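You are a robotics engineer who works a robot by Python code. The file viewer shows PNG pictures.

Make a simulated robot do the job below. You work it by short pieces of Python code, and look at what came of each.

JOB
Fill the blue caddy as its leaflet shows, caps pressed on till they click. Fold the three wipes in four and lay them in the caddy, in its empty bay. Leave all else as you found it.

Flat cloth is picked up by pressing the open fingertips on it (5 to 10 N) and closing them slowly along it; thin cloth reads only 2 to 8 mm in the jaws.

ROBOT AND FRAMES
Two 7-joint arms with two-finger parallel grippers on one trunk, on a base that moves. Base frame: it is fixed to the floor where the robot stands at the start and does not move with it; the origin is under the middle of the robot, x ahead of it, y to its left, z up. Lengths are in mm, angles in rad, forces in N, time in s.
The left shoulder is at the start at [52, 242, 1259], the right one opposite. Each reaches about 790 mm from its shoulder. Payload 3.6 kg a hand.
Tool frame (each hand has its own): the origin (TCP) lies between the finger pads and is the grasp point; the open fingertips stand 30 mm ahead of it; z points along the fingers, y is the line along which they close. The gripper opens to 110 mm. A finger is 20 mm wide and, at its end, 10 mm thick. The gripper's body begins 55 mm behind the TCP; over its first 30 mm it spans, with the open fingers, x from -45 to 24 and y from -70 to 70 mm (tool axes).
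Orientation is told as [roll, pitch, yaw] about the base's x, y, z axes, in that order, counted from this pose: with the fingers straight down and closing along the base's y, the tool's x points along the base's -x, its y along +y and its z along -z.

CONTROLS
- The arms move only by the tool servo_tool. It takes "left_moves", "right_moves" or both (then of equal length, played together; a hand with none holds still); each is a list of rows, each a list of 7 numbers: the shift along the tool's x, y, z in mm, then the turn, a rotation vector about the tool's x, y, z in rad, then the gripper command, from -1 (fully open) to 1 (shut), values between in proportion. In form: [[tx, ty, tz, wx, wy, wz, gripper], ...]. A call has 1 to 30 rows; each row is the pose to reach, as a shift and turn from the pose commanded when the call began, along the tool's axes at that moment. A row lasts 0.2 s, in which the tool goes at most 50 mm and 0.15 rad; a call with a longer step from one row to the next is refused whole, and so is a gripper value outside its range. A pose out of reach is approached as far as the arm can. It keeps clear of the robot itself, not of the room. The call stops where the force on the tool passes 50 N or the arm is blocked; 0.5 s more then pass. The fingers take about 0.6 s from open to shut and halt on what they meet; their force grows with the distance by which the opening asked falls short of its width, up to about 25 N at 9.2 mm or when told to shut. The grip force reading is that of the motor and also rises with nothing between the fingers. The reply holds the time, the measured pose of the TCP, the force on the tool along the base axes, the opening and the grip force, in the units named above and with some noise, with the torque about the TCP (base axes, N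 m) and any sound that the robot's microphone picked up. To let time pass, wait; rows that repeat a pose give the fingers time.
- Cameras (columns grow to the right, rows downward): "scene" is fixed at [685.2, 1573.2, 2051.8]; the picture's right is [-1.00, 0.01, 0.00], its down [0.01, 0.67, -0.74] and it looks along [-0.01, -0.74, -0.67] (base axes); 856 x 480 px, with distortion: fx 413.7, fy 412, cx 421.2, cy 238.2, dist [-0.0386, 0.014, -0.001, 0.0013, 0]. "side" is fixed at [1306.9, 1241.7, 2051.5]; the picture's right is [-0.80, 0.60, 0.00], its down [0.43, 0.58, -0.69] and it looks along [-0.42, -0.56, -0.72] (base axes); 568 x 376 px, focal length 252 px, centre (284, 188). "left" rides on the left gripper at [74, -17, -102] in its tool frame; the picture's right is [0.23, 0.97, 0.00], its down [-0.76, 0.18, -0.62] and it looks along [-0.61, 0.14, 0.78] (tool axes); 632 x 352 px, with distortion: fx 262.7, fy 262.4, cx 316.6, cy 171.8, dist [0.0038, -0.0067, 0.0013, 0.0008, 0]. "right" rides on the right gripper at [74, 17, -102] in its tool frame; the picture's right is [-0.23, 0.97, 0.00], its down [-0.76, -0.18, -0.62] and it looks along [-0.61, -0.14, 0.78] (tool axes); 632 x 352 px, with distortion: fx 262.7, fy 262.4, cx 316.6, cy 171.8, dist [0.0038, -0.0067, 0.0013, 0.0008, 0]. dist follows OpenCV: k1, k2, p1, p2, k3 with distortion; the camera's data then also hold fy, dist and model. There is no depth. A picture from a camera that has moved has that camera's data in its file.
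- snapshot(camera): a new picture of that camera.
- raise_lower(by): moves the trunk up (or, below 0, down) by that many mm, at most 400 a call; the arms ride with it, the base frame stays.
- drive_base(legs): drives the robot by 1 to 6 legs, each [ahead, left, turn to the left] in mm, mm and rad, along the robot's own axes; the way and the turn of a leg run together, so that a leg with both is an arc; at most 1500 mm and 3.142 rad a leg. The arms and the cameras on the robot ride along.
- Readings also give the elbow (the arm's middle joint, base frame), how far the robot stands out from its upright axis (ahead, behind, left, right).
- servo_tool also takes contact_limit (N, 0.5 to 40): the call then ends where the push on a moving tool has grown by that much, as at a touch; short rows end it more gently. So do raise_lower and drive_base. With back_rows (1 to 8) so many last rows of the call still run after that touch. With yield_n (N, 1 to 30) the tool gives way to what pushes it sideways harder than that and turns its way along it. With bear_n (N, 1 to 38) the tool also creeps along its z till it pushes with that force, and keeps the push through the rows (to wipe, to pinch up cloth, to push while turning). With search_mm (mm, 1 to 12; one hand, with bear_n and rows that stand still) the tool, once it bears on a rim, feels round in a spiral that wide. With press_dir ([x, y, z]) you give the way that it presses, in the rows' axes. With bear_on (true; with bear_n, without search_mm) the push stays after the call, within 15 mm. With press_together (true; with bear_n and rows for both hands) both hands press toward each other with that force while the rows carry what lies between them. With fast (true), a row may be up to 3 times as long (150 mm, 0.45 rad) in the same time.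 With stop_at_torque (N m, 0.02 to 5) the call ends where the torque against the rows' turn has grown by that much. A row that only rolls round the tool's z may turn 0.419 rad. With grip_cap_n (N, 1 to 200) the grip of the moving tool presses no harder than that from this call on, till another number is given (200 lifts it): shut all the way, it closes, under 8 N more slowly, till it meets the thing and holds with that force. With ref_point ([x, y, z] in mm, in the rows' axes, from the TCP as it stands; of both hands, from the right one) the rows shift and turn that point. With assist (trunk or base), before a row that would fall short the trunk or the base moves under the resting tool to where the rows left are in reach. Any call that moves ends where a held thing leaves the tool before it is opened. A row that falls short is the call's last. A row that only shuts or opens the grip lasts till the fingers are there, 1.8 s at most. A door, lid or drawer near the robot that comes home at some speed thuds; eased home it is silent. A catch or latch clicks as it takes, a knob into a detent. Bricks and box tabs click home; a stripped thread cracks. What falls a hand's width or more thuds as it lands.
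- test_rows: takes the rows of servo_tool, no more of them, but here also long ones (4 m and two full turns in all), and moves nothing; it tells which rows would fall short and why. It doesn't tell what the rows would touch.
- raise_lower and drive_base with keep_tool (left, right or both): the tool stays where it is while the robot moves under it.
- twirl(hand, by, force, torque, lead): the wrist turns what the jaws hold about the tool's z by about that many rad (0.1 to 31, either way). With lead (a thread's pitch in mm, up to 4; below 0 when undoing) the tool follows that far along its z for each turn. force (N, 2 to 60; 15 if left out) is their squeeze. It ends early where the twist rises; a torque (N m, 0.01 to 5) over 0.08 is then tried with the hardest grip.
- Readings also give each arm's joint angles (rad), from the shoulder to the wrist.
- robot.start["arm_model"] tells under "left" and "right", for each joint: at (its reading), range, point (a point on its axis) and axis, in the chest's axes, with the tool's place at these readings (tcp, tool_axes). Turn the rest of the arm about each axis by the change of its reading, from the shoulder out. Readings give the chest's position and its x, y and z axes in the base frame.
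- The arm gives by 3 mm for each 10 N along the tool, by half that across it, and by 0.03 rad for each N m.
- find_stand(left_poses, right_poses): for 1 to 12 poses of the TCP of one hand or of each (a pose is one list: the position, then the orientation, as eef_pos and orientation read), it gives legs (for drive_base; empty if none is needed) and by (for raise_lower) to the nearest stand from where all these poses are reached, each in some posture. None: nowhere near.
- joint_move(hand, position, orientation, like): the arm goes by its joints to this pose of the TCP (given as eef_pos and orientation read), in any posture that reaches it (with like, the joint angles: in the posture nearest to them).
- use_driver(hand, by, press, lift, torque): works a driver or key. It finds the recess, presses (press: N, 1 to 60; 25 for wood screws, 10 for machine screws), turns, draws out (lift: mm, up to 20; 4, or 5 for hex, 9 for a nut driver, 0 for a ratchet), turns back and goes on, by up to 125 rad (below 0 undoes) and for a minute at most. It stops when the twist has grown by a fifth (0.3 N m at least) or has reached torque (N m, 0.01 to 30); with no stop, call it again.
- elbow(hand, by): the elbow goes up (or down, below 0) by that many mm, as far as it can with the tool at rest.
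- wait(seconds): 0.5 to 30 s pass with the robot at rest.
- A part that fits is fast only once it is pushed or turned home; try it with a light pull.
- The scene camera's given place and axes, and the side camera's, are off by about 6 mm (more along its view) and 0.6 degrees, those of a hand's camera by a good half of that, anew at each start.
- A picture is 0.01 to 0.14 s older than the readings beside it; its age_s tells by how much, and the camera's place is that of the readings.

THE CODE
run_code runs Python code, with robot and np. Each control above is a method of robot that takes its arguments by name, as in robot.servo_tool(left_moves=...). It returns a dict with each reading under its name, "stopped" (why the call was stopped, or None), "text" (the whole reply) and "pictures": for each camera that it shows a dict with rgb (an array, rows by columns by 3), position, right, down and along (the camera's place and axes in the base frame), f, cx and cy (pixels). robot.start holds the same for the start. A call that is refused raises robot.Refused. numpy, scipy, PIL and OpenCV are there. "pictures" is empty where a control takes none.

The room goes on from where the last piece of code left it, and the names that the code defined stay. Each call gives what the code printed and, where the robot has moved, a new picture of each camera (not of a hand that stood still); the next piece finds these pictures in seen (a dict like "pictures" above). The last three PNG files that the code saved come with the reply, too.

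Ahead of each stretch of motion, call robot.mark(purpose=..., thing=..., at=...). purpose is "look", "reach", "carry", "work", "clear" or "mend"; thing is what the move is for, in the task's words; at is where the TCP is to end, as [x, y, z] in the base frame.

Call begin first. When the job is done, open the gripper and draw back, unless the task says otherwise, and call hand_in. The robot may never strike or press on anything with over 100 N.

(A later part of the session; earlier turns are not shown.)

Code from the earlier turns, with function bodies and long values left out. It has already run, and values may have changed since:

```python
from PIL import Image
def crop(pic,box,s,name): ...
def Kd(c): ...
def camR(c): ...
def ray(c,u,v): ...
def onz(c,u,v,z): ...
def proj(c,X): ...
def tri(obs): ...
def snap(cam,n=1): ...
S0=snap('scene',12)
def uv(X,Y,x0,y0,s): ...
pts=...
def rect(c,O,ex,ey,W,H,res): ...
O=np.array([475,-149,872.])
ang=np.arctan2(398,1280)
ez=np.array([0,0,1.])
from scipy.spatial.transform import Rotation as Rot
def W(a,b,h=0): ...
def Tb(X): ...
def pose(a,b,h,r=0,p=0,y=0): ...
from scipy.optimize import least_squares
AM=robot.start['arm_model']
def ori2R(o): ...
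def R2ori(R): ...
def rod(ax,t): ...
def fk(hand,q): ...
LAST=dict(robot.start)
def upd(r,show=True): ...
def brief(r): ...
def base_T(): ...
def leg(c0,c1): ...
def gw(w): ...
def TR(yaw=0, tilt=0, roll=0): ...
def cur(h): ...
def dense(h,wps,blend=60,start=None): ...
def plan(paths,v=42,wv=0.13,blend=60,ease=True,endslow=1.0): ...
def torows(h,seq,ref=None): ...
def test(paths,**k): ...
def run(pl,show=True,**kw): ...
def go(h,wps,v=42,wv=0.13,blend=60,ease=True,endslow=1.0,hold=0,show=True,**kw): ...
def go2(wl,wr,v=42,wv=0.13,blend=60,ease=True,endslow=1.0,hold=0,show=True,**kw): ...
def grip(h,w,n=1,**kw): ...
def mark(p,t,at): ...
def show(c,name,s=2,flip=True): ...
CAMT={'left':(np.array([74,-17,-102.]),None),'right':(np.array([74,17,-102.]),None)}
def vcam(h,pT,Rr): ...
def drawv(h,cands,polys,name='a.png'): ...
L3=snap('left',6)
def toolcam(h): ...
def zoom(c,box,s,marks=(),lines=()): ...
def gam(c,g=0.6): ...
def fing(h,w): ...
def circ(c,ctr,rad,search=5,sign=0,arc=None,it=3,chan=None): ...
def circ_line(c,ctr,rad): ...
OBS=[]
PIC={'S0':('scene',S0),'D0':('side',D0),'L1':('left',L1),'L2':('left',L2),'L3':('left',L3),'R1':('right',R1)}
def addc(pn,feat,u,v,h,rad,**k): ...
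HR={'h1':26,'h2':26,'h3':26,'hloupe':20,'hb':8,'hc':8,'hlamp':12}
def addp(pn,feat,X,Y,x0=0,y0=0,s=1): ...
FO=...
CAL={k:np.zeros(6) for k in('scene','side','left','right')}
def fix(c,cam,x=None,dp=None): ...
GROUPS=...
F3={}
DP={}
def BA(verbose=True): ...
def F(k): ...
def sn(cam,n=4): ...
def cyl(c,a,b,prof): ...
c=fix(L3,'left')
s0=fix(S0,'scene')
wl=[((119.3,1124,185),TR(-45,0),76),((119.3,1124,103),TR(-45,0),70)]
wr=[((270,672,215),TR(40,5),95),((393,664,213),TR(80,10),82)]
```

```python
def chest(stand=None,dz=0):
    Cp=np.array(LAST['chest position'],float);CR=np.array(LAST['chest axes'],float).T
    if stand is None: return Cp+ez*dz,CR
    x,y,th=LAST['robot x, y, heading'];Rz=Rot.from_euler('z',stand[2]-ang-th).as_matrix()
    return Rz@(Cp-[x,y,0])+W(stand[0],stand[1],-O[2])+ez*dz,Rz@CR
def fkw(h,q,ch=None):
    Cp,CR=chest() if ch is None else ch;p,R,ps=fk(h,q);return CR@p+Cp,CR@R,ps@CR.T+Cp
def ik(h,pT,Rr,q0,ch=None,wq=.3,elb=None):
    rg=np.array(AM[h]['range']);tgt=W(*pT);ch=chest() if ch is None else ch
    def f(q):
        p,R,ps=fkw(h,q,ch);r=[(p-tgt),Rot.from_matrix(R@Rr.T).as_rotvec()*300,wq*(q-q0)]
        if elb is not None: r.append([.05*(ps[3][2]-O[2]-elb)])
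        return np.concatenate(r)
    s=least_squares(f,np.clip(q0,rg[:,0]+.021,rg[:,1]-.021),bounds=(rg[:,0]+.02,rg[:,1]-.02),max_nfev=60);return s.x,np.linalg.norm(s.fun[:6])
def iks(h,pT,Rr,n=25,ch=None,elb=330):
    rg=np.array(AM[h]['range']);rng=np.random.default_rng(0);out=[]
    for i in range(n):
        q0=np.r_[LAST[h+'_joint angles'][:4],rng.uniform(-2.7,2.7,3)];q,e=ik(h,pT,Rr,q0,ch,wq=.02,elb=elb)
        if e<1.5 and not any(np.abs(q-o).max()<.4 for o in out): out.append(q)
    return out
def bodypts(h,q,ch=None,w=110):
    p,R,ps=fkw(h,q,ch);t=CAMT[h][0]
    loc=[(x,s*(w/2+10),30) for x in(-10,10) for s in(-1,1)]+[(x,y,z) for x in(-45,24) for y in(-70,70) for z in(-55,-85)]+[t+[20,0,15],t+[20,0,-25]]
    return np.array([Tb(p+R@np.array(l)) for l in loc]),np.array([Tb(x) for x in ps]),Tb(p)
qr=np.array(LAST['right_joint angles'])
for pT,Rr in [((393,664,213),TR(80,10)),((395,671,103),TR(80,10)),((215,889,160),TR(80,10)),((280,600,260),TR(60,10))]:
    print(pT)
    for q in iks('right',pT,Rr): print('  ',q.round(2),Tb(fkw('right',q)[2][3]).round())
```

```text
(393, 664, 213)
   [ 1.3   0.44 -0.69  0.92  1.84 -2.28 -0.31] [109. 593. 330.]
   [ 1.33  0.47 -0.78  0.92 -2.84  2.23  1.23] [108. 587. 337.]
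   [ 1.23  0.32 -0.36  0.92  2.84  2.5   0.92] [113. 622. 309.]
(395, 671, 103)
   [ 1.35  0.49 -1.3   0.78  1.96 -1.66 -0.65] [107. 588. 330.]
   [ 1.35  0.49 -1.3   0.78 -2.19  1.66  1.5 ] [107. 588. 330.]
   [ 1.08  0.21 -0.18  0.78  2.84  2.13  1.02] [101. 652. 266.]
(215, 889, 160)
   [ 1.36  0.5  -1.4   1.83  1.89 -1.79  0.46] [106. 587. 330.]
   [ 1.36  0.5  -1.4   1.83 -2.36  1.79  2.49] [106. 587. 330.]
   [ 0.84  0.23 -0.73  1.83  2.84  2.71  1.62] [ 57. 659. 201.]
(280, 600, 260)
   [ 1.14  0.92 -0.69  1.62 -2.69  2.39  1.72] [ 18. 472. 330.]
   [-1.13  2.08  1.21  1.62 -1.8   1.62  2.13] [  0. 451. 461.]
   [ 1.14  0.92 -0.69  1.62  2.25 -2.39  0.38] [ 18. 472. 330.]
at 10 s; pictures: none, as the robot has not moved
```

```python
def sweep(h,q1,n=11,q0=None):
    q0=np.array(LAST[h+'_joint angles']) if q0 is None else q0
    for t in np.linspace(0,1,n):
        B,ps,p=bodypts(h,q0+(q1-q0)*t);print(round(t,2),'tcp',p.round(),'wrist',ps[5].round(),'max a,b',B[:,0].max().round(),B[:,1].max().round(),'min h',B[:,2].min().round())
for pT,Rr in [((393,664,213),TR(80,10)),((290,590,250),TR(70,10)),((260,540,250),TR(60,10))]:
    q1,e=ik('right',pT,Rr,np.array([1.2,.7,-.8,1.4,2,-2.3,0]),elb=360);print(pT,q1.round(2),e);sweep('right',q1)
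```

```text
(393, 664, 213) [ 1.43  0.54 -1.06  0.92  2.02 -2.05 -0.38] 0.0006210366985893145
0.0 tcp [144. 690. 171.] wrist [143. 690. 361.] max a,b 189.0 760.0 min h 141.0
0.1 tcp [170. 762. 193.] wrist [177. 688. 368.] max a,b 230.0 834.0 min h 140.0
0.2 tcp [212. 825. 248.] wrist [209. 684. 375.] max a,b 283.0 889.0 min h 181.0
0.3 tcp [279. 856. 323.] wrist [239. 680. 383.] max a,b 347.0 893.0 min h 261.0
0.4 tcp [362. 839. 391.] wrist [267. 674. 390.] max a,b 431.0 896.0 min h 319.0
0.5 tcp [443. 781. 422.] wrist [293. 668. 397.] max a,b 507.0 852.0 min h 364.0
0.6 tcp [500. 708. 404.] wrist [316. 661. 403.] max a,b 544.0 775.0 min h 328.0
0.7 tcp [518. 650. 346.] wrist [337. 653. 406.] max a,b 565.0 728.0 min h 281.0
0.8 tcp [496. 628. 279.] wrist [356. 646. 407.] max a,b 562.0 694.0 min h 211.0
0.9 tcp [447. 639. 230.] wrist [373. 638. 405.] max a,b 519.0 689.0 min h 177.0
1.0 tcp [393. 664. 213.] wrist [387. 632. 400.] max a,b 468.0 710.0 min h 182.0
(290, 590, 250) [ 1.31  0.99 -0.97  1.52  2.23 -2.16  0.01] 0.0001986234301737132
0.0 tcp [144. 690. 171.] wrist [143. 690. 361.] max a,b 189.0 760.0 min h 141.0
0.1 tcp [152. 759. 195.] wrist [162. 682. 369.] max a,b 214.0 831.0 min h 142.0
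0.2 tcp [177. 818. 254.] wrist [179. 673. 377.] max a,b 252.0 880.0 min h 188.0
0.3 tcp [229. 842. 332.] wrist [196. 663. 385.] max a,b 301.0 876.0 min h 271.0
0.4 tcp [301. 819. 399.] wrist [211. 651. 394.] max a,b 372.0 876.0 min h 334.0
0.5 tcp [372. 757. 427.] wrist [225. 638. 402.] max a,b 437.0 825.0 min h 354.0
0.6 tcp [420. 681. 407.] wrist [239. 625. 411.] max a,b 463.0 742.0 min h 326.0
0.7 tcp [428. 621. 353.] wrist [251. 610. 419.] max a,b 478.0 684.0 min h 282.0
0.8 tcp [399. 591. 294.] wrist [261. 594. 426.] max a,b 465.0 639.0 min h 227.0
0.9 tcp [346. 586. 258.] wrist [271. 577. 432.] max a,b 418.0 646.0 min h 205.0
1.0 tcp [290. 590. 250.] wrist [279. 559. 437.] max a,b 368.0 647.0 min h 219.0
(260, 540, 250) [ 1.2   1.14 -0.86  1.6   2.23 -2.14  0.09] 0.0002651163777050312
0.0 tcp [144. 690. 171.] wrist [143. 690. 361.] max a,b 189.0 760.0 min h 141.0
0.1 tcp [149. 756. 195.] wrist [159. 678. 369.] max a,b 213.0 828.0 min h 142.0
0.2 tcp [174. 810. 254.] wrist [174. 665. 376.] max a,b 249.0 872.0 min h 188.0
0.3 tcp [225. 829. 331.] wrist [188. 650. 385.] max a,b 296.0 862.0 min h 271.0
0.4 tcp [294. 799. 397.] wrist [201. 634. 393.] max a,b 366.0 858.0 min h 335.0
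0.5 tcp [362. 730. 425.] wrist [212. 616. 401.] max a,b 426.0 799.0 min h 350.0
0.6 tcp [405. 647. 406.] wrist [221. 597. 409.] max a,b 446.0 710.0 min h 324.0
0.7 tcp [408. 580. 352.] wrist [229. 577. 417.] max a,b 458.0 642.0 min h 281.0
0.8 tcp [374. 545. 295.] wrist [236. 556. 424.] max a,b 441.0 604.0 min h 226.0
0.9 tcp [318. 538. 258.] wrist [241. 534. 431.] max a,b 389.0 606.0 min h 205.0
1.0 tcp [260. 540. 250.] wrist [244. 512. 437.] max a,b 338.0 605.0 min h 219.0
at 10 s; pictures: none, as the robot has not moved
```

```python
pT,Rr=(275,570,250),TR(65,10)
q1,e=ik('right',pT,Rr,np.array([1.2,.7,-.8,1.4,2,-2.3,0]),elb=360)
mark('reach','the red dye can',pT)
try:
    r=upd(robot.joint_move(hand='right',position=[float(x) for x in W(*pT)],orientation=[float(x) for x in R2ori(Rr)],like=[float(x) for x in q1]))
except robot.Refused as ex: print('refused',ex)
```

```text
t=15.1 stopped=None
 left: T[ 122.7 1127.8  222.8] o[-0.002 -0.003 -0.788] F[-0.1 -0.1  0.3] w=83.0 g=0.1 el[  50. 1402.  350.] q[ 1.36  0.81 -1.22  2.28  2.3  -2.25  1.44]
 right: T[275.5 569.8 250. ] o[ 0.002 -0.175  1.135] F[0.1 0.1 0.3] w=110.0 g=0.0 el[ -3. 448. 362.] q[ 1.28  1.06 -0.95  1.58  2.23 -2.13  0.06]
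at 15 s; pictures: scene, right, side
```

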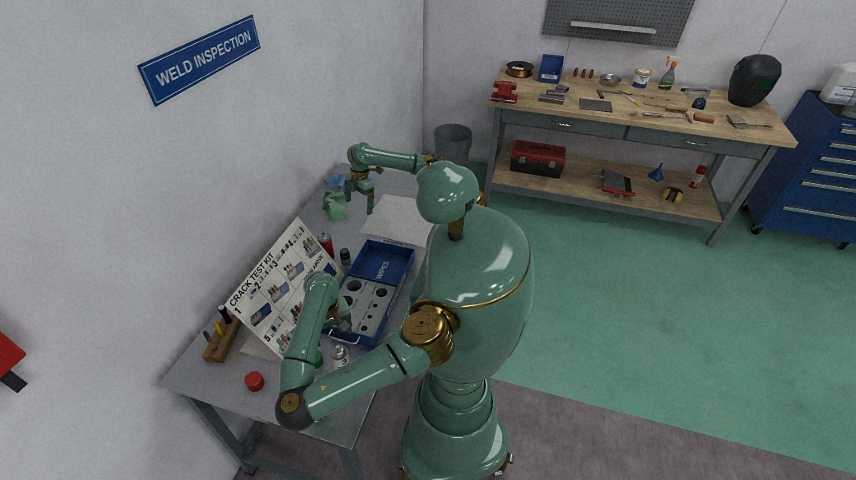

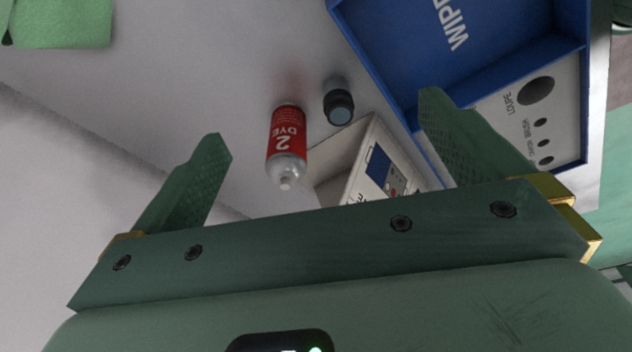

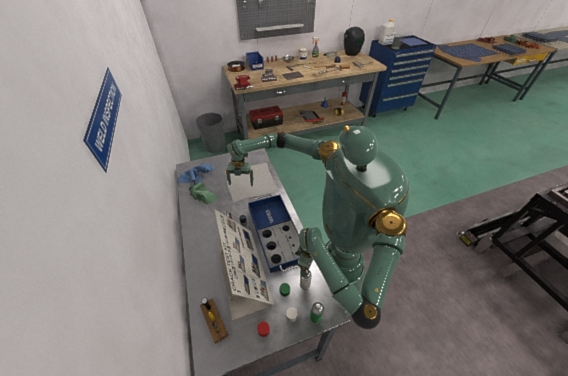

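```python
R2=snap('right',6);PIC['R2']=('right',R2)
mark('reach','the white developer can',(119.3,1124,103))
go('left',[((119.3,1124,185),TR(-45,0),76),((119.3,1124,103),TR(-45,0),68)])
r=grip('left',0)
if 44<r['left_grip_width']<55:
    mark('carry','the white developer can',(214.5,812,162))
    go('left',[((119.3,1124,195),None),((214.5,812,195),None),((214.5,812,162),None)],blend=[45,30])
    L4=snap('left',6);show(L4,'a.png',2,False)
```

```text
t=17.0 stopped=None
 left: T[ 118.7 1124.4  103.8] o[ 0.003  0.    -0.786] F[-0.5 -0.1  0.1] w=68.0 g=0.1 el[  15. 1393.  263.] q[ 0.96  0.78 -1.21  2.21  1.83 -2.15  1.25]
 right: T[275.5 569.8 250. ] o[ 0.    -0.175  1.135] F[-0.   0.1  0.3] w=110.0 g=0.1 el[ -3. 448. 362.] q[ 1.28  1.06 -0.95  1.58  2.23 -2.13  0.06]
  | left joints allow a turn about the tool's z of: [4.538, -1.745]
t=18.0 stopped=None
 left: T[ 118.7 1124.   103.7] o[ 0.003  0.002 -0.786] F[-0.3  0.1  0. ] w=51.4 g=24.4 el[  15. 1393.  263.] q[ 0.96  0.78 -1.21  2.21  1.83 -2.15  1.26]
 right: T[275.6 569.8 250. ] o[ 0.    -0.175  1.135] F[0.1 0.3 0.2] w=110.0 g=0.1 el[ -3. 448. 362.] q[ 1.28  1.06 -0.95  1.58  2.23 -2.13  0.06]
  | left joints allow a turn about the tool's z of: [4.538, -1.745]
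t=20.8 stopped=None
 left: T[215.6 811.9 162.6] o[-0.002  0.003 -0.786] F[ 0.2  0.3 -1.8] w=51.4 g=25.2 el[ 102. 1076.  320.] q[ 1.31 -0.3  -1.27  1.06  1.83 -2.15  1.22]
 right: T[275.8 569.8 249.9] o[ 0.    -0.175  1.135] F[-0.1  0.1  0.2] w=110.0 g=0.0 el[ -3. 448. 362.] q[ 1.28  1.06 -0.95  1.58  2.23 -2.13  0.06]
  | left joints allow a turn about the tool's z of: [4.189, -2.094]
at 21 s; pictures: scene, left, side, a.png
```

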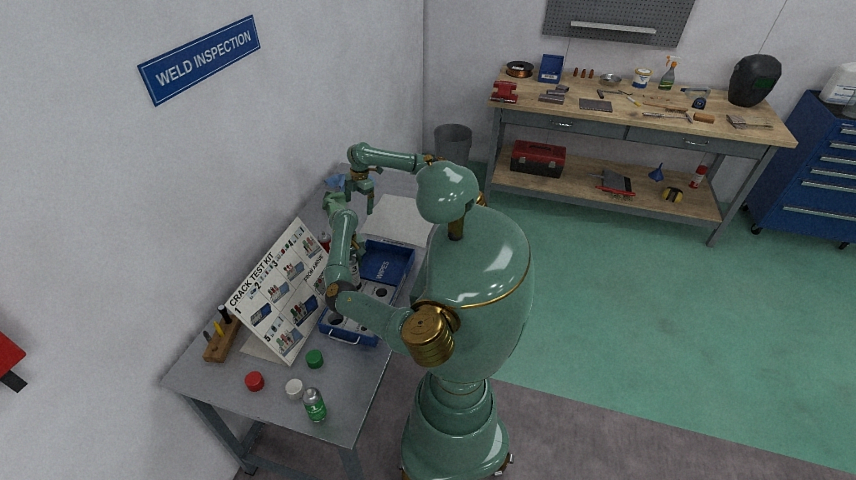

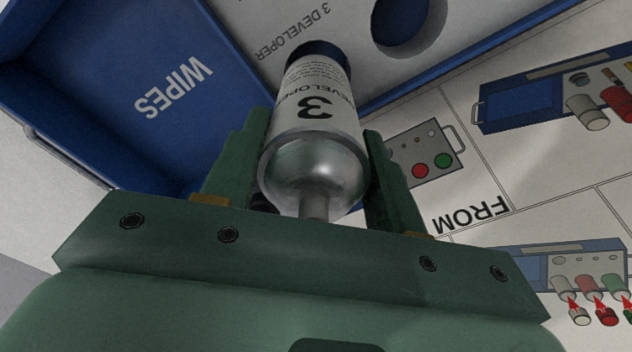

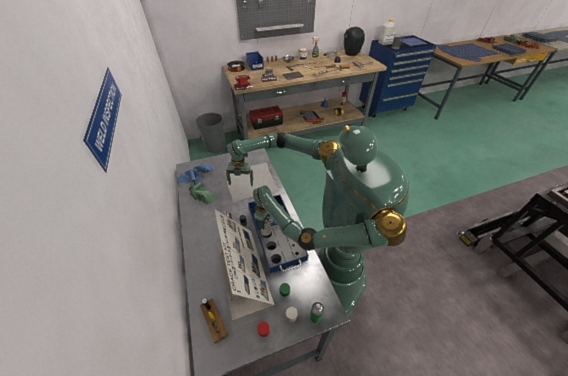

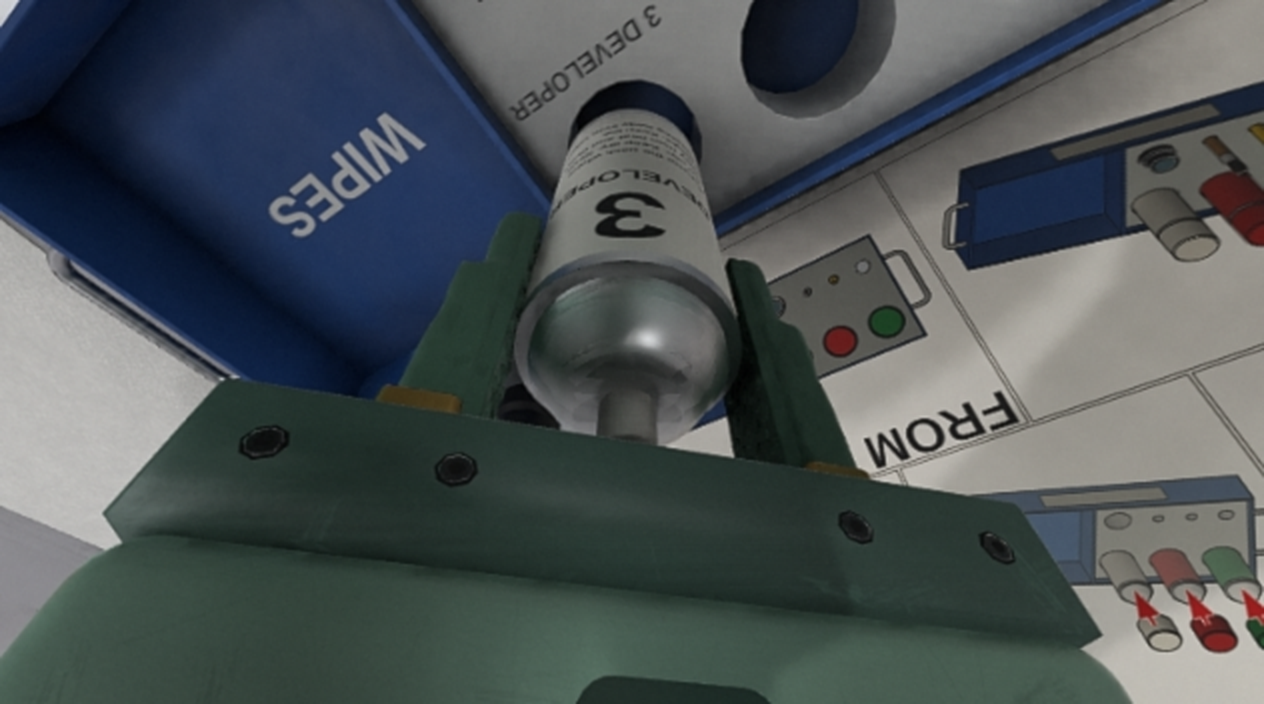

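```python
c=fix(L4,'left');tp=Tb(cur('left')[0])
r2=circ(c,(215,889.3,43.7),27.4,sign=1);print(r2)
r3=circ(c,(215,811,43.7),27.4,sign=1,arc=(60,210));print(r3)
hb=tp[2]-103.7
print(circ(c,(tp[0],tp[1],hb+116),25.7,search=3,arc=(-190,100)))
Image.fromarray(zoom(gam(c),(240,0,460,230),5,lines=[circ_line(c,*r2[:2]),circ_line(c,*r3[:2])]+cyl(c,tp[0],tp[1],[(hb,25.7),(hb+116,25.7)]))).save('a.png')
```

```text
(array([212.62836795, 891.12574223,  43.7       ]), np.float64(27.42080689637936), 0.10224657797909309, 46)
(array([212.74407256, 813.30990344,  43.7       ]), np.float64(27.439937514909374), 0.094543409322144, 60)
(array([214.84976732, 812.52287489, 174.9       ]), np.float64(26.213128705497883), 0.4886552658933834, 54)
at 21 s; pictures: a.png
```

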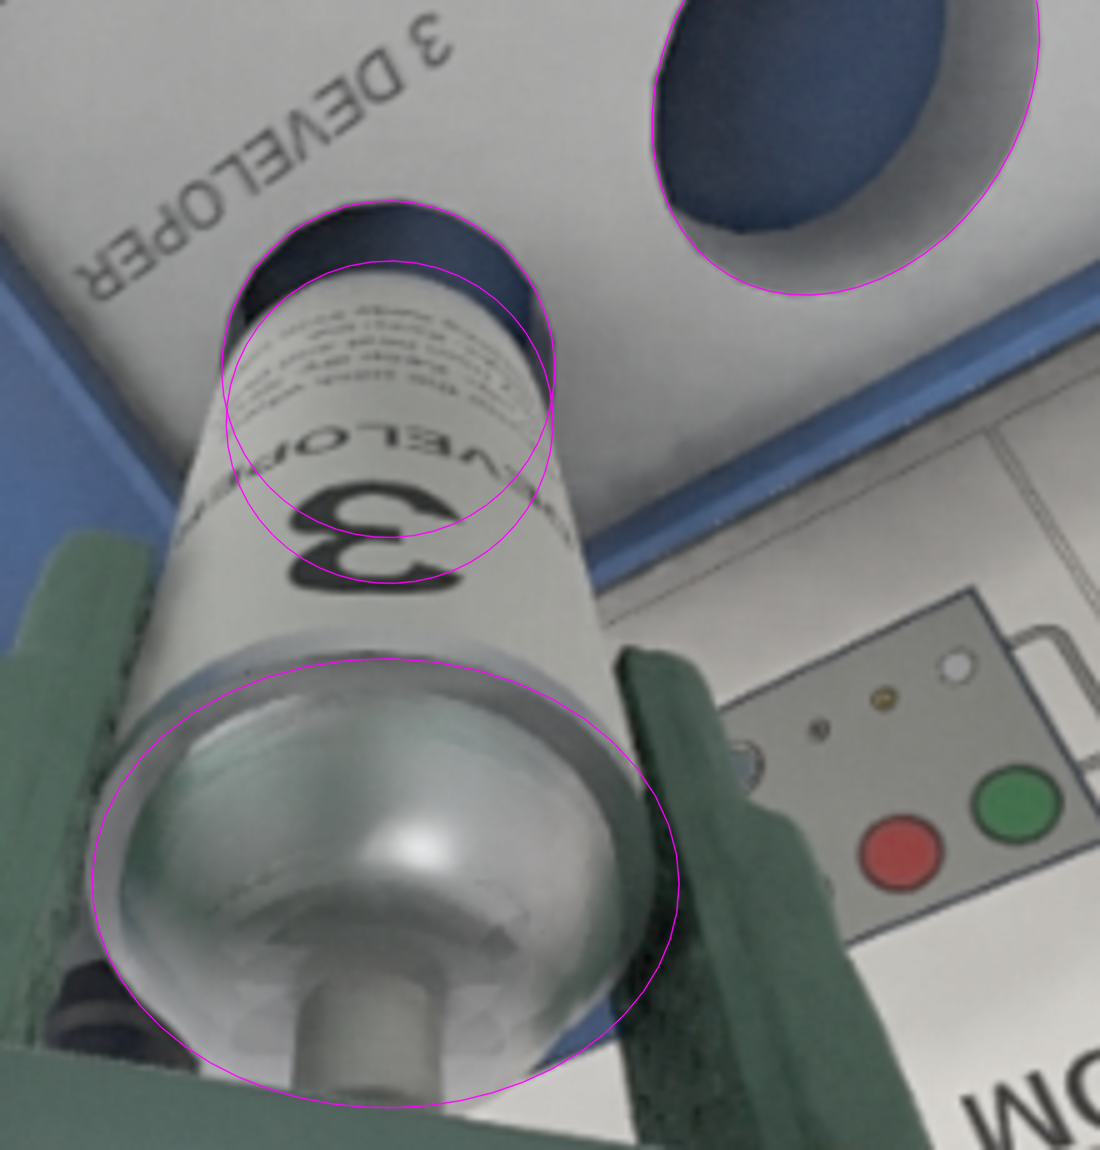

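```python
mark('carry','the white developer can',(212.7,813.2,106))
r=go('left',[((212.7,813.2,154),None),((212.7,813.2,101),None)],v=12,blend=0,ease=False,contact_limit=7)
```

```text
t=23.9 stopped=stopped in row 6 (left hand): the force on the tool changed by as much as was asked; the commanded pose now lies on the row's line, as far along as the tool got
 left: T[213.1 813.9 110.8] o[ 0.     0.003 -0.784] F[ 0.6  1.2 -0.8] w=51.4 g=25.0 el[  92. 1076.  293.] q[ 1.22 -0.3  -1.31  1.01  1.69 -2.04  1.12]
 right: T[275.5 569.9 250. ] o[ 0.    -0.175  1.135] F[0.1 0.3 0.2] w=110.0 g=0.1 el[ -3. 448. 362.] q[ 1.28  1.06 -0.95  1.58  2.23 -2.13  0.06]
  | left joints allow a turn about the tool's z of: [4.014, -1.92]
  | stopped in row 6 (left hand): the force on the tool changed by as much as was asked; the commanded pose now lies on the row's line, as far along as the tool got
at 24 s; pictures: scene, left, side
```

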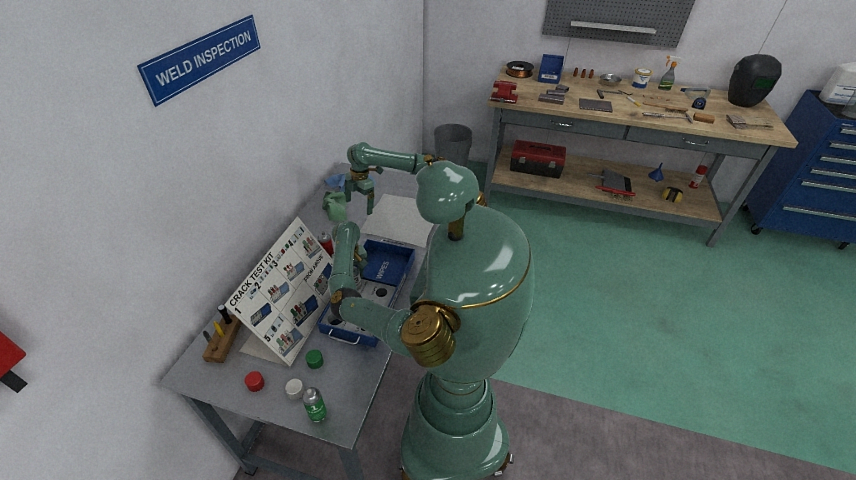

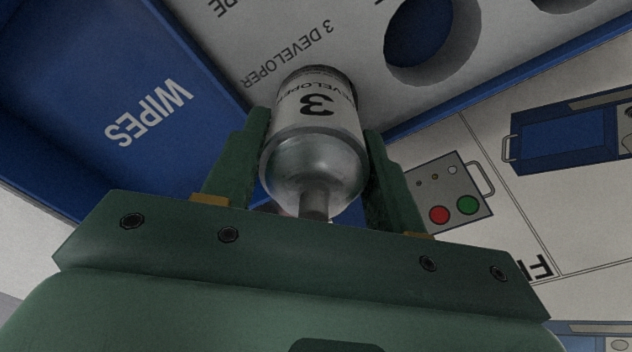

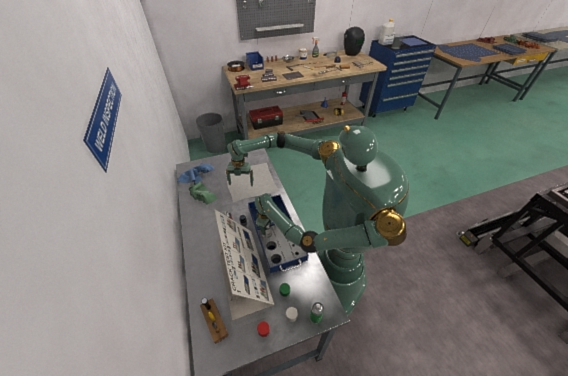

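```python
mark('clear','the white developer can',(213,814,200))
grip('left',68)
mark('reach','the green cleaner can',(133.5,1274.3,103))
go('left',[((213,814,205),None,72),((133.5,1274.3,215),None,76),((133.5,1274.3,103),None,70)],blend=[25,35])
L5=snap('left',3)
c=fix(L5,'left');tp=Tb(cur('left')[0])
Image.fromarray(zoom(gam(c),(210,0,430,230),4,lines=cyl(c,tp[0],tp[1],[(0,25.7),(116,25.7)]))).save('a.png')
```

```text
t=24.7 stopped=None
 left: T[212.6 813.9 110.8] o[ 0.     0.003 -0.784] F[0.4 0.1 0. ] w=68.5 g=0.2 el[  91. 1077.  293.] q[ 1.22 -0.3  -1.31  1.02  1.69 -2.04  1.12]
 right: T[275.6 569.6 249.9] o[ 0.    -0.175  1.135] F[-0.   0.1  0.1] w=110.0 g=0.1 el[ -3. 448. 362.] q[ 1.28  1.06 -0.95  1.58  2.23 -2.13  0.06]
  | left joints allow a turn about the tool's z of: [4.014, -1.92]
t=28.6 stopped=None
 left: T[ 134.4 1274.8  101.8] o[ 0.     0.    -0.788] F[0.4 0.2 0.4] w=71.4 g=0.2 el[ -78. 1472.  309.] q[ 0.74  1.18 -0.92  2.14  1.79 -1.88  0.66]
 right: T[275.6 569.8 250.1] o[ 0.    -0.175  1.135] F[-0.2  0.   0.2] w=110.0 g=0.2 el[ -3. 448. 362.] q[ 1.28  1.06 -0.95  1.58  2.23 -2.13  0.06]
  | left joints allow a turn about the tool's z of: [3.665, -2.269]
at 29 s; pictures: scene, left, side, a.png
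```

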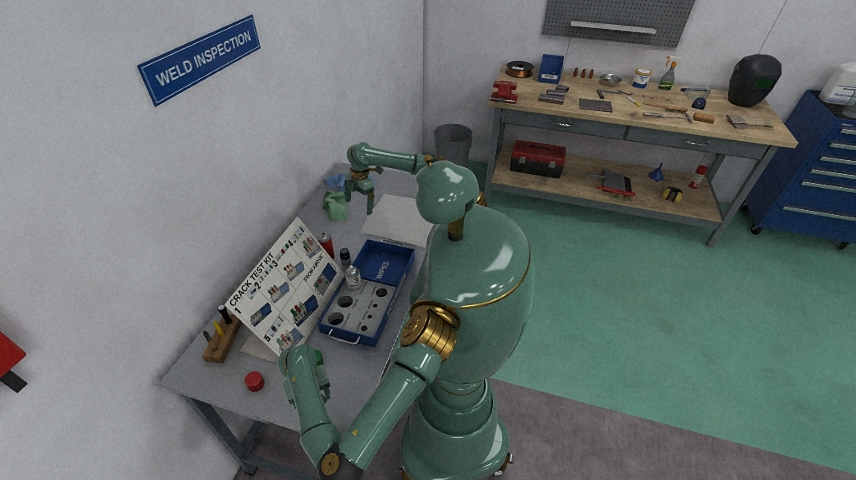

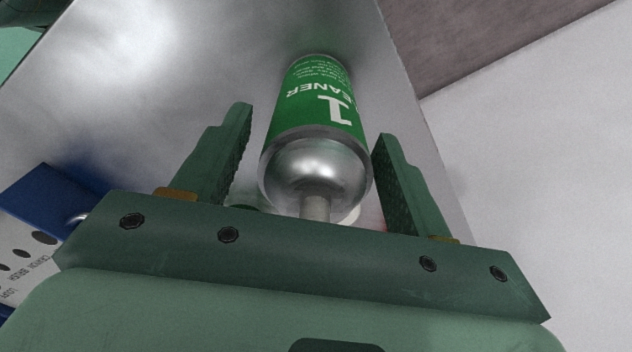

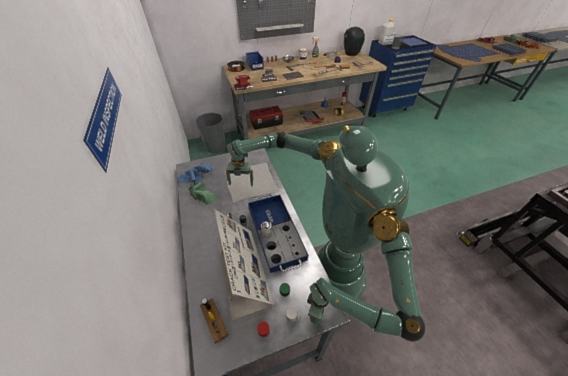

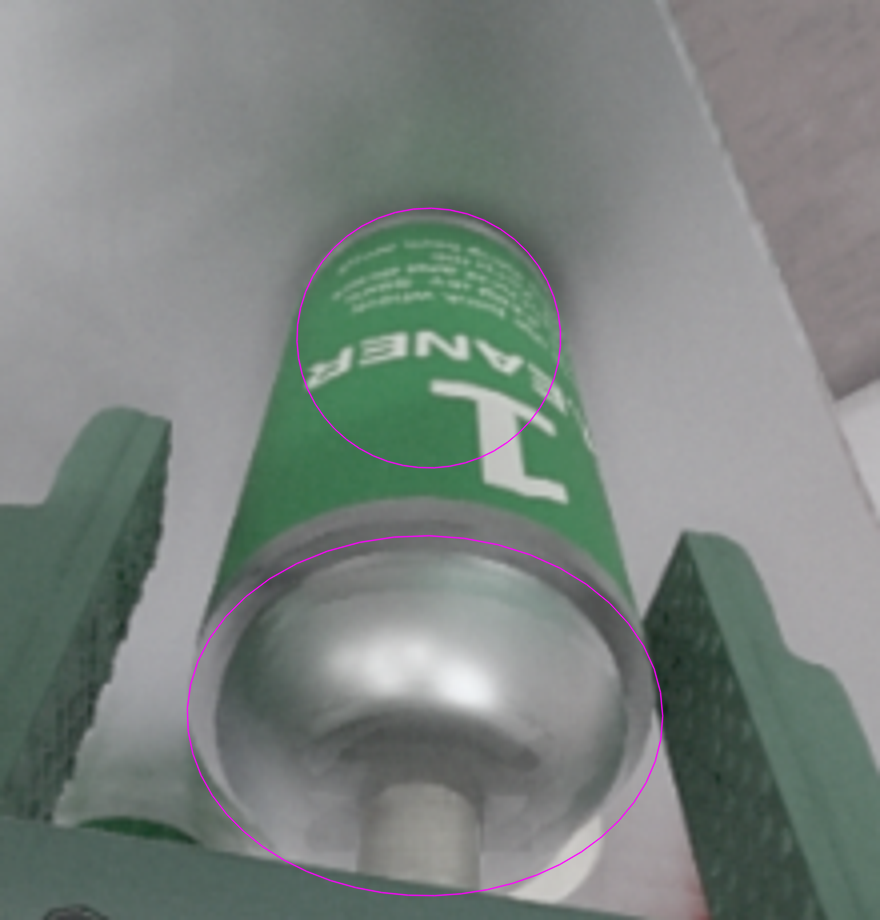

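```python
r=grip('left',0)
if 44<r['left_grip_width']<55:
    mark('carry','the green cleaner can',(213.3,969.6,160))
    go('left',[((134.4,1274.8,190),None),((213.3,969.6,195),None),((213.3,969.6,160),None)],blend=[45,30])
    L6=snap('left',6);c=fix(L6,'left');tp=Tb(cur('left')[0])
    r3=circ(c,(214,969,43.7),27.4,sign=1,arc=(60,210));print(r3)
    hb=tp[2]-101.8
    Image.fromarray(zoom(gam(c),(200,0,420,230),4,lines=[circ_line(c,*r3[:2])]+cyl(c,tp[0],tp[1],[(hb,25.7),(hb+116,25.7)]))).save('a.png')
```

```text
t=29.5 stopped=None
 left: T[ 133.8 1274.3  102.2] o[ 0.     0.    -0.788] F[0.4 0.  0.2] w=51.7 g=24.8 el[ -78. 1472.  309.] q[ 0.74  1.18 -0.92  2.14  1.79 -1.88  0.66]
 right: T[275.6 570.  250. ] o[ 0.    -0.175  1.135] F[-0.1 -0.   0. ] w=110.0 g=0.1 el[ -3. 448. 362.] q[ 1.28  1.06 -0.95  1.58  2.23 -2.13  0.06]
  | left joints allow a turn about the tool's z of: [3.665, -2.269]
t=32.3 stopped=None
 left: T[214.4 970.1 159.3] o[-0.003  0.    -0.788] F[ 0.3  0.1 -1.7] w=51.7 g=25.2 el[ 112. 1236.  295.] q[ 1.25  0.22 -1.25  1.64  1.99 -2.26  1.33]
 right: T[275.7 569.9 250. ] o[ 0.    -0.175  1.135] F[-0.2 -0.1  0. ] w=110.0 g=0.0 el[ -3. 448. 363.] q[ 1.28  1.06 -0.95  1.58  2.23 -2.13  0.06]
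  | left joints allow a turn about the tool's z of: [4.538, -2.443]
(array([213.30210987, 969.59728027,  43.7       ]), np.float64(27.250974544057225), 0.10258447455158759, 49)
at 32 s; pictures: scene, left, side, a.png
```

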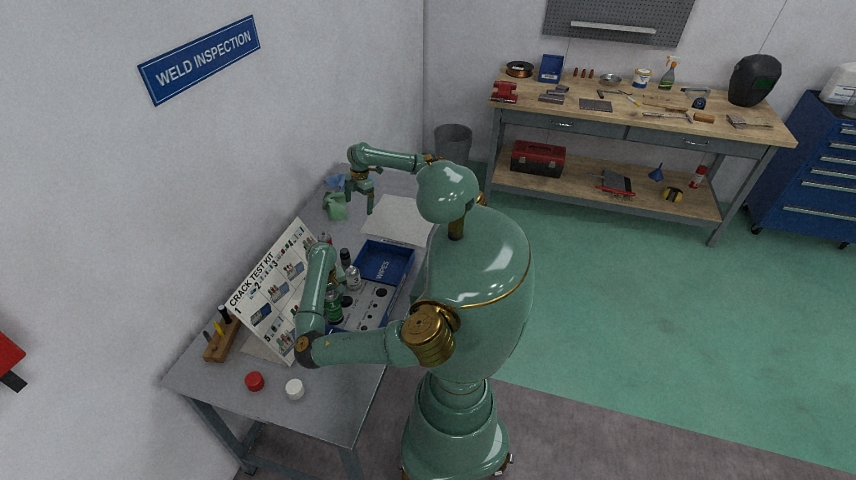

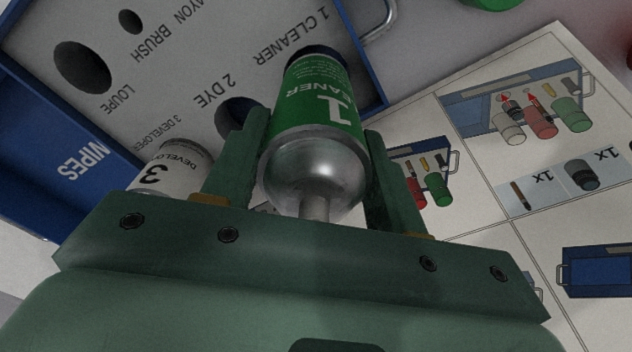

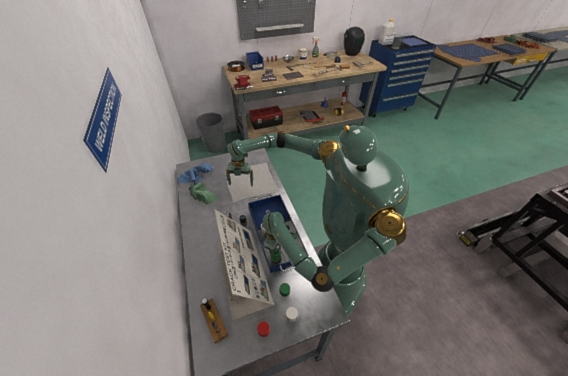

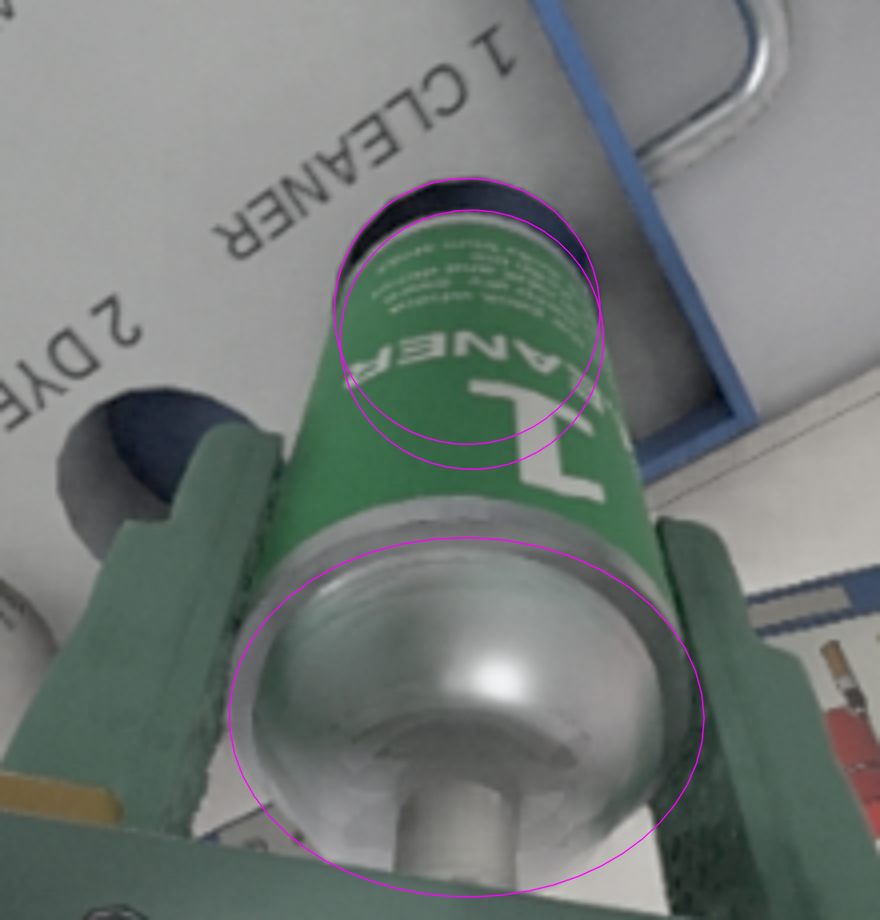

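```python
mark('carry','the green cleaner can',(213.3,969.8,108))
r=go('left',[((213.3,969.8,152),None),((213.3,969.8,101),None)],v=12,blend=0,ease=False,contact_limit=7)
if Tb(cur('left')[0])[2]<113:
    mark('clear','the green cleaner can',(213.3,970,200))
    grip('left',68)
    mark('reach','the white cap',(231,1231.5,115))
    go('left',[((213.3,970,205),None,72),((229,1215,190),None,76),((231,1231.5,115),None,76)],blend=[25,50])
    L7=snap('left',6);c=fix(L7,'left')
    for k in('whitecap','redcap','greencap'):
        try: print(k,circ(c,F(k),25.5))
        except Exception as ex: print(k,ex)
c=fix(R2,'right')
Image.fromarray(zoom(gam(c),(240,60,400,220),6,lines=cyl(c,*F('can2top')[:2],[(0,25.7),(116,25.7),(143.6,5.6)])+cyl(c,*F('loupe')[:2],[(0,19),(63,14)]))).save('a.png')
```

```text
t=35.4 stopped=stopped in row 5 (left hand): the force on the tool changed by as much as was asked; the commanded pose now lies on the row's line, as far along as the tool got
 left: T[213.6 970.  106. ] o[-0.003  0.    -0.788] F[-0.2  0.3 -2.2] w=51.7 g=25.2 el[  95. 1232.  256.] q[ 1.11  0.21 -1.24  1.59  1.8  -2.19  1.22]
 right: T[275.4 569.8 249.9] o[ 0.    -0.175  1.135] F[-0.2 -0.1  0.2] w=110.0 g=0.0 el[ -3. 448. 362.] q[ 1.28  1.06 -0.95  1.58  2.23 -2.13  0.06]
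  | left joints allow a turn about the tool's z of: [4.363, -1.92]
  | stopped in row 5 (left hand): the force on the tool changed by as much as was asked; the commanded pose now lies on the row's line, as far along as the tool got
t=36.3 stopped=None
 left: T[213.2 970.4 106.1] o[-0.003  0.    -0.788] F[-0.1  0.5  0.1] w=67.6 g=0.1 el[  95. 1232.  257.] q[ 1.11  0.21 -1.24  1.6   1.81 -2.19  1.22]
 right: T[275.6 569.7 250. ] o[ 0.    -0.175  1.135] F[-0.3 -0.2  0.3] w=110.0 g=0.0 el[ -3. 448. 362.] q[ 1.28  1.06 -0.95  1.58  2.23 -2.13  0.06]
  | left joints allow a turn about the tool's z of: [4.363, -1.92]
t=39.1 stopped=None
 left: T[ 230.4 1231.1  115.6] o[ 0.     0.004 -0.788] F[0.4 0.2 0.4] w=75.6 g=0.0 el[   4. 1408.  271.] q[ 0.92  0.83 -0.91  1.79  1.88 -2.16  0.72]
 right: T[275.6 569.7 250. ] o[ 0.    -0.175  1.135] F[-0.2 -0.3  0.3] w=110.0 g=0.1 el[ -3. 448. 362.] q[ 1.28  1.06 -0.95  1.58  2.23 -2.13  0.06]
  | left joints allow a turn about the tool's z of: [4.014, -2.269]
whitecap (array([ 230.66456935, 1231.6898079 ,   33.49257697]), np.float64(25.48022115355956), 0.10943826645614685, 72)
redcap (array([ 361.71550905, 1248.17746412,   33.47938094]), np.float64(27.323798279434897), 0.8099257330770371, 63)
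greencap (array([ 223.29321175, 1120.21854646,   33.46418252]), np.float64(26.67946076800408), 0.33702403865592956, 49)
at 39 s; pictures: scene, left, side, a.png
```

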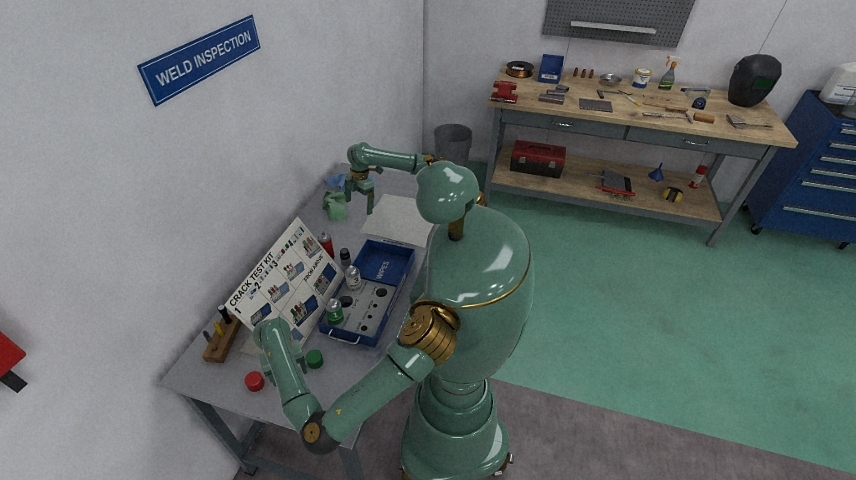

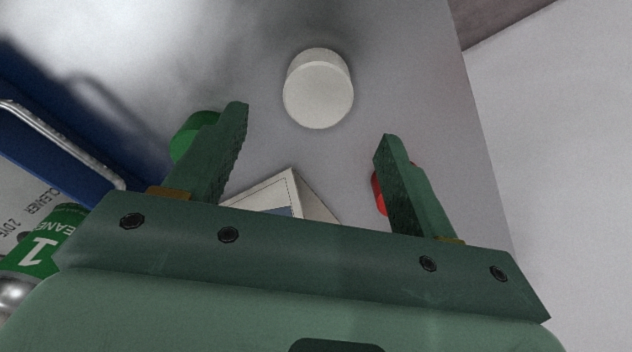

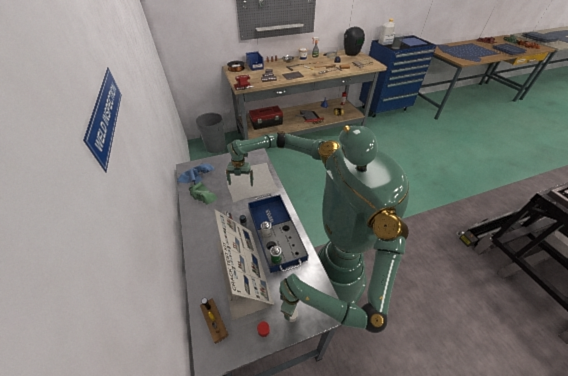

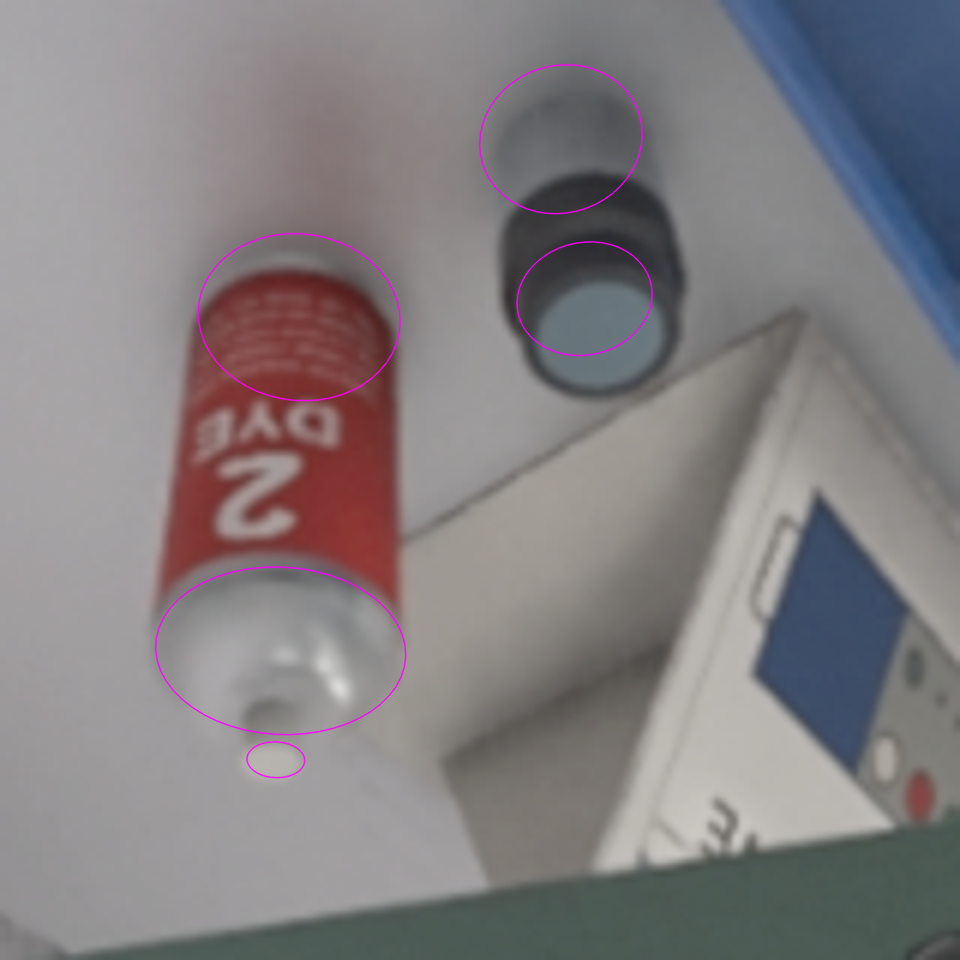

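```python
addp('R2','can2top',274,760,240,60,6);addp('R2','loupe',600,335,240,60,6)
def addh(pn,k,rad=None,**kw):
    c=fix(PIC[pn][1],PIC[pn][0]);ct,rr,e,n=circ(c,F(k),rad or HR[k],**kw);OBS.append((pn,k,*proj(c,W(*ct))[0]));print(pn,k,ct.round(1),round(rr,2),round(e,2),n)
HR.update(h1=27.4,h2=27.4,h3=27.4,hloupe=21,hb=8,hc=8,hlamp=10.9)
for k in('hloupe','hb','hc'): addh('R2',k,sign=1)
PIC['L7']=('left',L7);addh('L7','whitecap',25.5)
PIC['L4']=('left',L4);addh('L4','h2',sign=1);addh('L4','h3',sign=1,arc=(60,210))
PIC['L6']=('left',L6);addh('L6','hloupe',sign=1);addh('L6','hb',sign=1);addh('L6','h1',sign=1,arc=(60,210))
BA()
ca=F('can2top')
wr=[((ca[0],ca[1]-8,200),TR(80,10),76)]
test({'right':wr+[((ca[0],ca[1],103),TR(80,10),70)]})
mark('reach','the red dye can',wr[0][0])
go('right',wr)
R3=snap('right',6);PIC['R3']=('right',R3);c=fix(R3,'right')
Image.fromarray(zoom(gam(c),(220,20,460,220),5,lines=cyl(c,*F('can2top')[:2],[(0,25.7),(116,25.7),(143.6,5.6)])+cyl(c,*F('loupe')[:2],[(0,19),(F('loupe')[2],14)]))).save('a.png')
```

```text
R2 hloupe [105.  822.5  43.7] 21.23 0.13 72
R2 hb [105.7 876.2  43.7] 8.45 0.64 60
R2 hc [107.7 927.8  43.7] 9.09 0.64 60
L7 whitecap [ 230.7 1231.7   33.5] 25.48 0.11 72
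L4 h2 [212.7 891.1  43.6] 27.41 0.1 46
L4 h3 [212.7 813.4  43.6] 27.4 0.1 60
L6 hloupe [105.5 814.1  43.7] 21.11 0.1 72
L6 hb [105.5 877.3  43.7] 8.22 0.09 72
L6 h1 [213.3 969.6  43.7] 27.2 0.1 49
scene [ 0.5  1.8  3.6 -9.2  0.4 -3.7]
side [ 0.1  0.8  6.1 -0.6 -0.7  6.4]
left [ 1.2 -0.4  1.6 -1.2 -2.6 -1.5]
right [-0.1  2.2  3.8 -6.2  1.8 -2.2]
L1 [-0.3  0.4  0.2 -0.2  0.1  0.6]
L2 [ 0.3  0.4  0.2 -0.1  1.7 -1.2]
L3 [-0.4  0.5  1.  -2.  -0.4  1.5]
R1 [-0.   0.9 -1.1 -1.   1.1  3.4]
R2 [-0.9 -0.9 -2.   1.5  0.1 -0. ]
L7 [ 0.1 -0.2  0.1 -0.1 -0.1 -0. ]
L4 [ 1.3 -0.6  0.6 -0.6 -1.2  0.1]
L6 [ 0.2 -0.4  1.5  1.  -1.2 -3.4]
S0 rms 0.38 [('tab_near_back', array([-0.4, -1.5]))]
D0 rms 0.2 []
L1 rms 0.07 []
L2 rms 0.35 []
L3 rms 0.2 []
R1 rms 0.26 []
R2 rms 0.43 []
L7 rms 0.01 []
L4 rms 0.01 []
L6 rms 0.11 []
left rms 0.42 []
right rms 0.75 []
brush [ 541.4 1192.1  129.5]; can1top [ 133.7 1273.6  142.2]; can2top [394.5 670.8 142.1]; can3top [ 119.2 1124.2  142.2]; cdb [258.6 771.9  53.8]; cfb [259.6 570.7  53.3]; cff [ 55.6 571.7  53.5]; cnb [ 261.9 1010.4   53.5]; cnb0 [ 259.7 1012.     1.7]; cnf [  56.7 1010.3   53.4]; cnf0 [  57.  1011.9    1.7]; g1 [ 352.  1056.5  133.1]; greencap [ 221.9 1119.8   34. ]; h1 [213.8 969.3  45.1]; h2 [214.2 890.8  44.9]; h3 [214.3 813.2  45. ]; hb [105.4 876.8  44.3]; hc [106.3 926.8  44.4]; hlamp [105.7 977.6  45.1]; hloupe [105.8 816.7  47.4]; lamp [ 567.7 1083.3  110.8]; leaf_bot_near [ 290.1 1163.1    9. ]; leaf_foot_near [ 478.9 1162.4    9. ]; leaf_top_far [438.1 741.4 265. ]; leaf_top_near [ 441.3 1160.   260.3]; loupe [312.9 677.7  66.9]; redcap [ 362.8 1246.4   34.1]; tab_far_back [655.7 -12.4   1.7]; tab_far_front [-2.3 -8.6  1.7]; tab_near_back [ 652.9 1336.9    1.7]; tab_near_front [  -1.5 1337.6    1.7]; whitecap [ 230.7 1231.6   34.1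]; wipe_a [3.333e+02 1.892e+02 2.000e-01]; wipe_b [ 30.9 195.1  -1.5]; wipe_c [ 33.5 491.1  -3.2]; wipe_d [335.8 488.4   2. ]; yellow [ 553.4 1138.6  107.4]; 8 rows: every row is in reach
t=40.7 stopped=None
 left: T[ 230.6 1231.1  115.8] o[ 0.     0.004 -0.788] F[0.3 0.3 0.2] w=75.6 g=0.0 el[   4. 1408.  271.] q[ 0.92  0.83 -0.91  1.8   1.88 -2.16  0.72]
 right: T[394.1 663.4 200.2] o[-0.002 -0.176  1.395] F[-0.2 -0.2  0.1] w=76.0 g=0.1 el[106. 578. 345.] q[ 1.37  0.51 -0.95  0.91  1.94 -2.09 -0.39]
  | right joints allow a turn about the tool's z of: [3.491, -2.618]
at 41 s; pictures: scene, right, side, a.png
```

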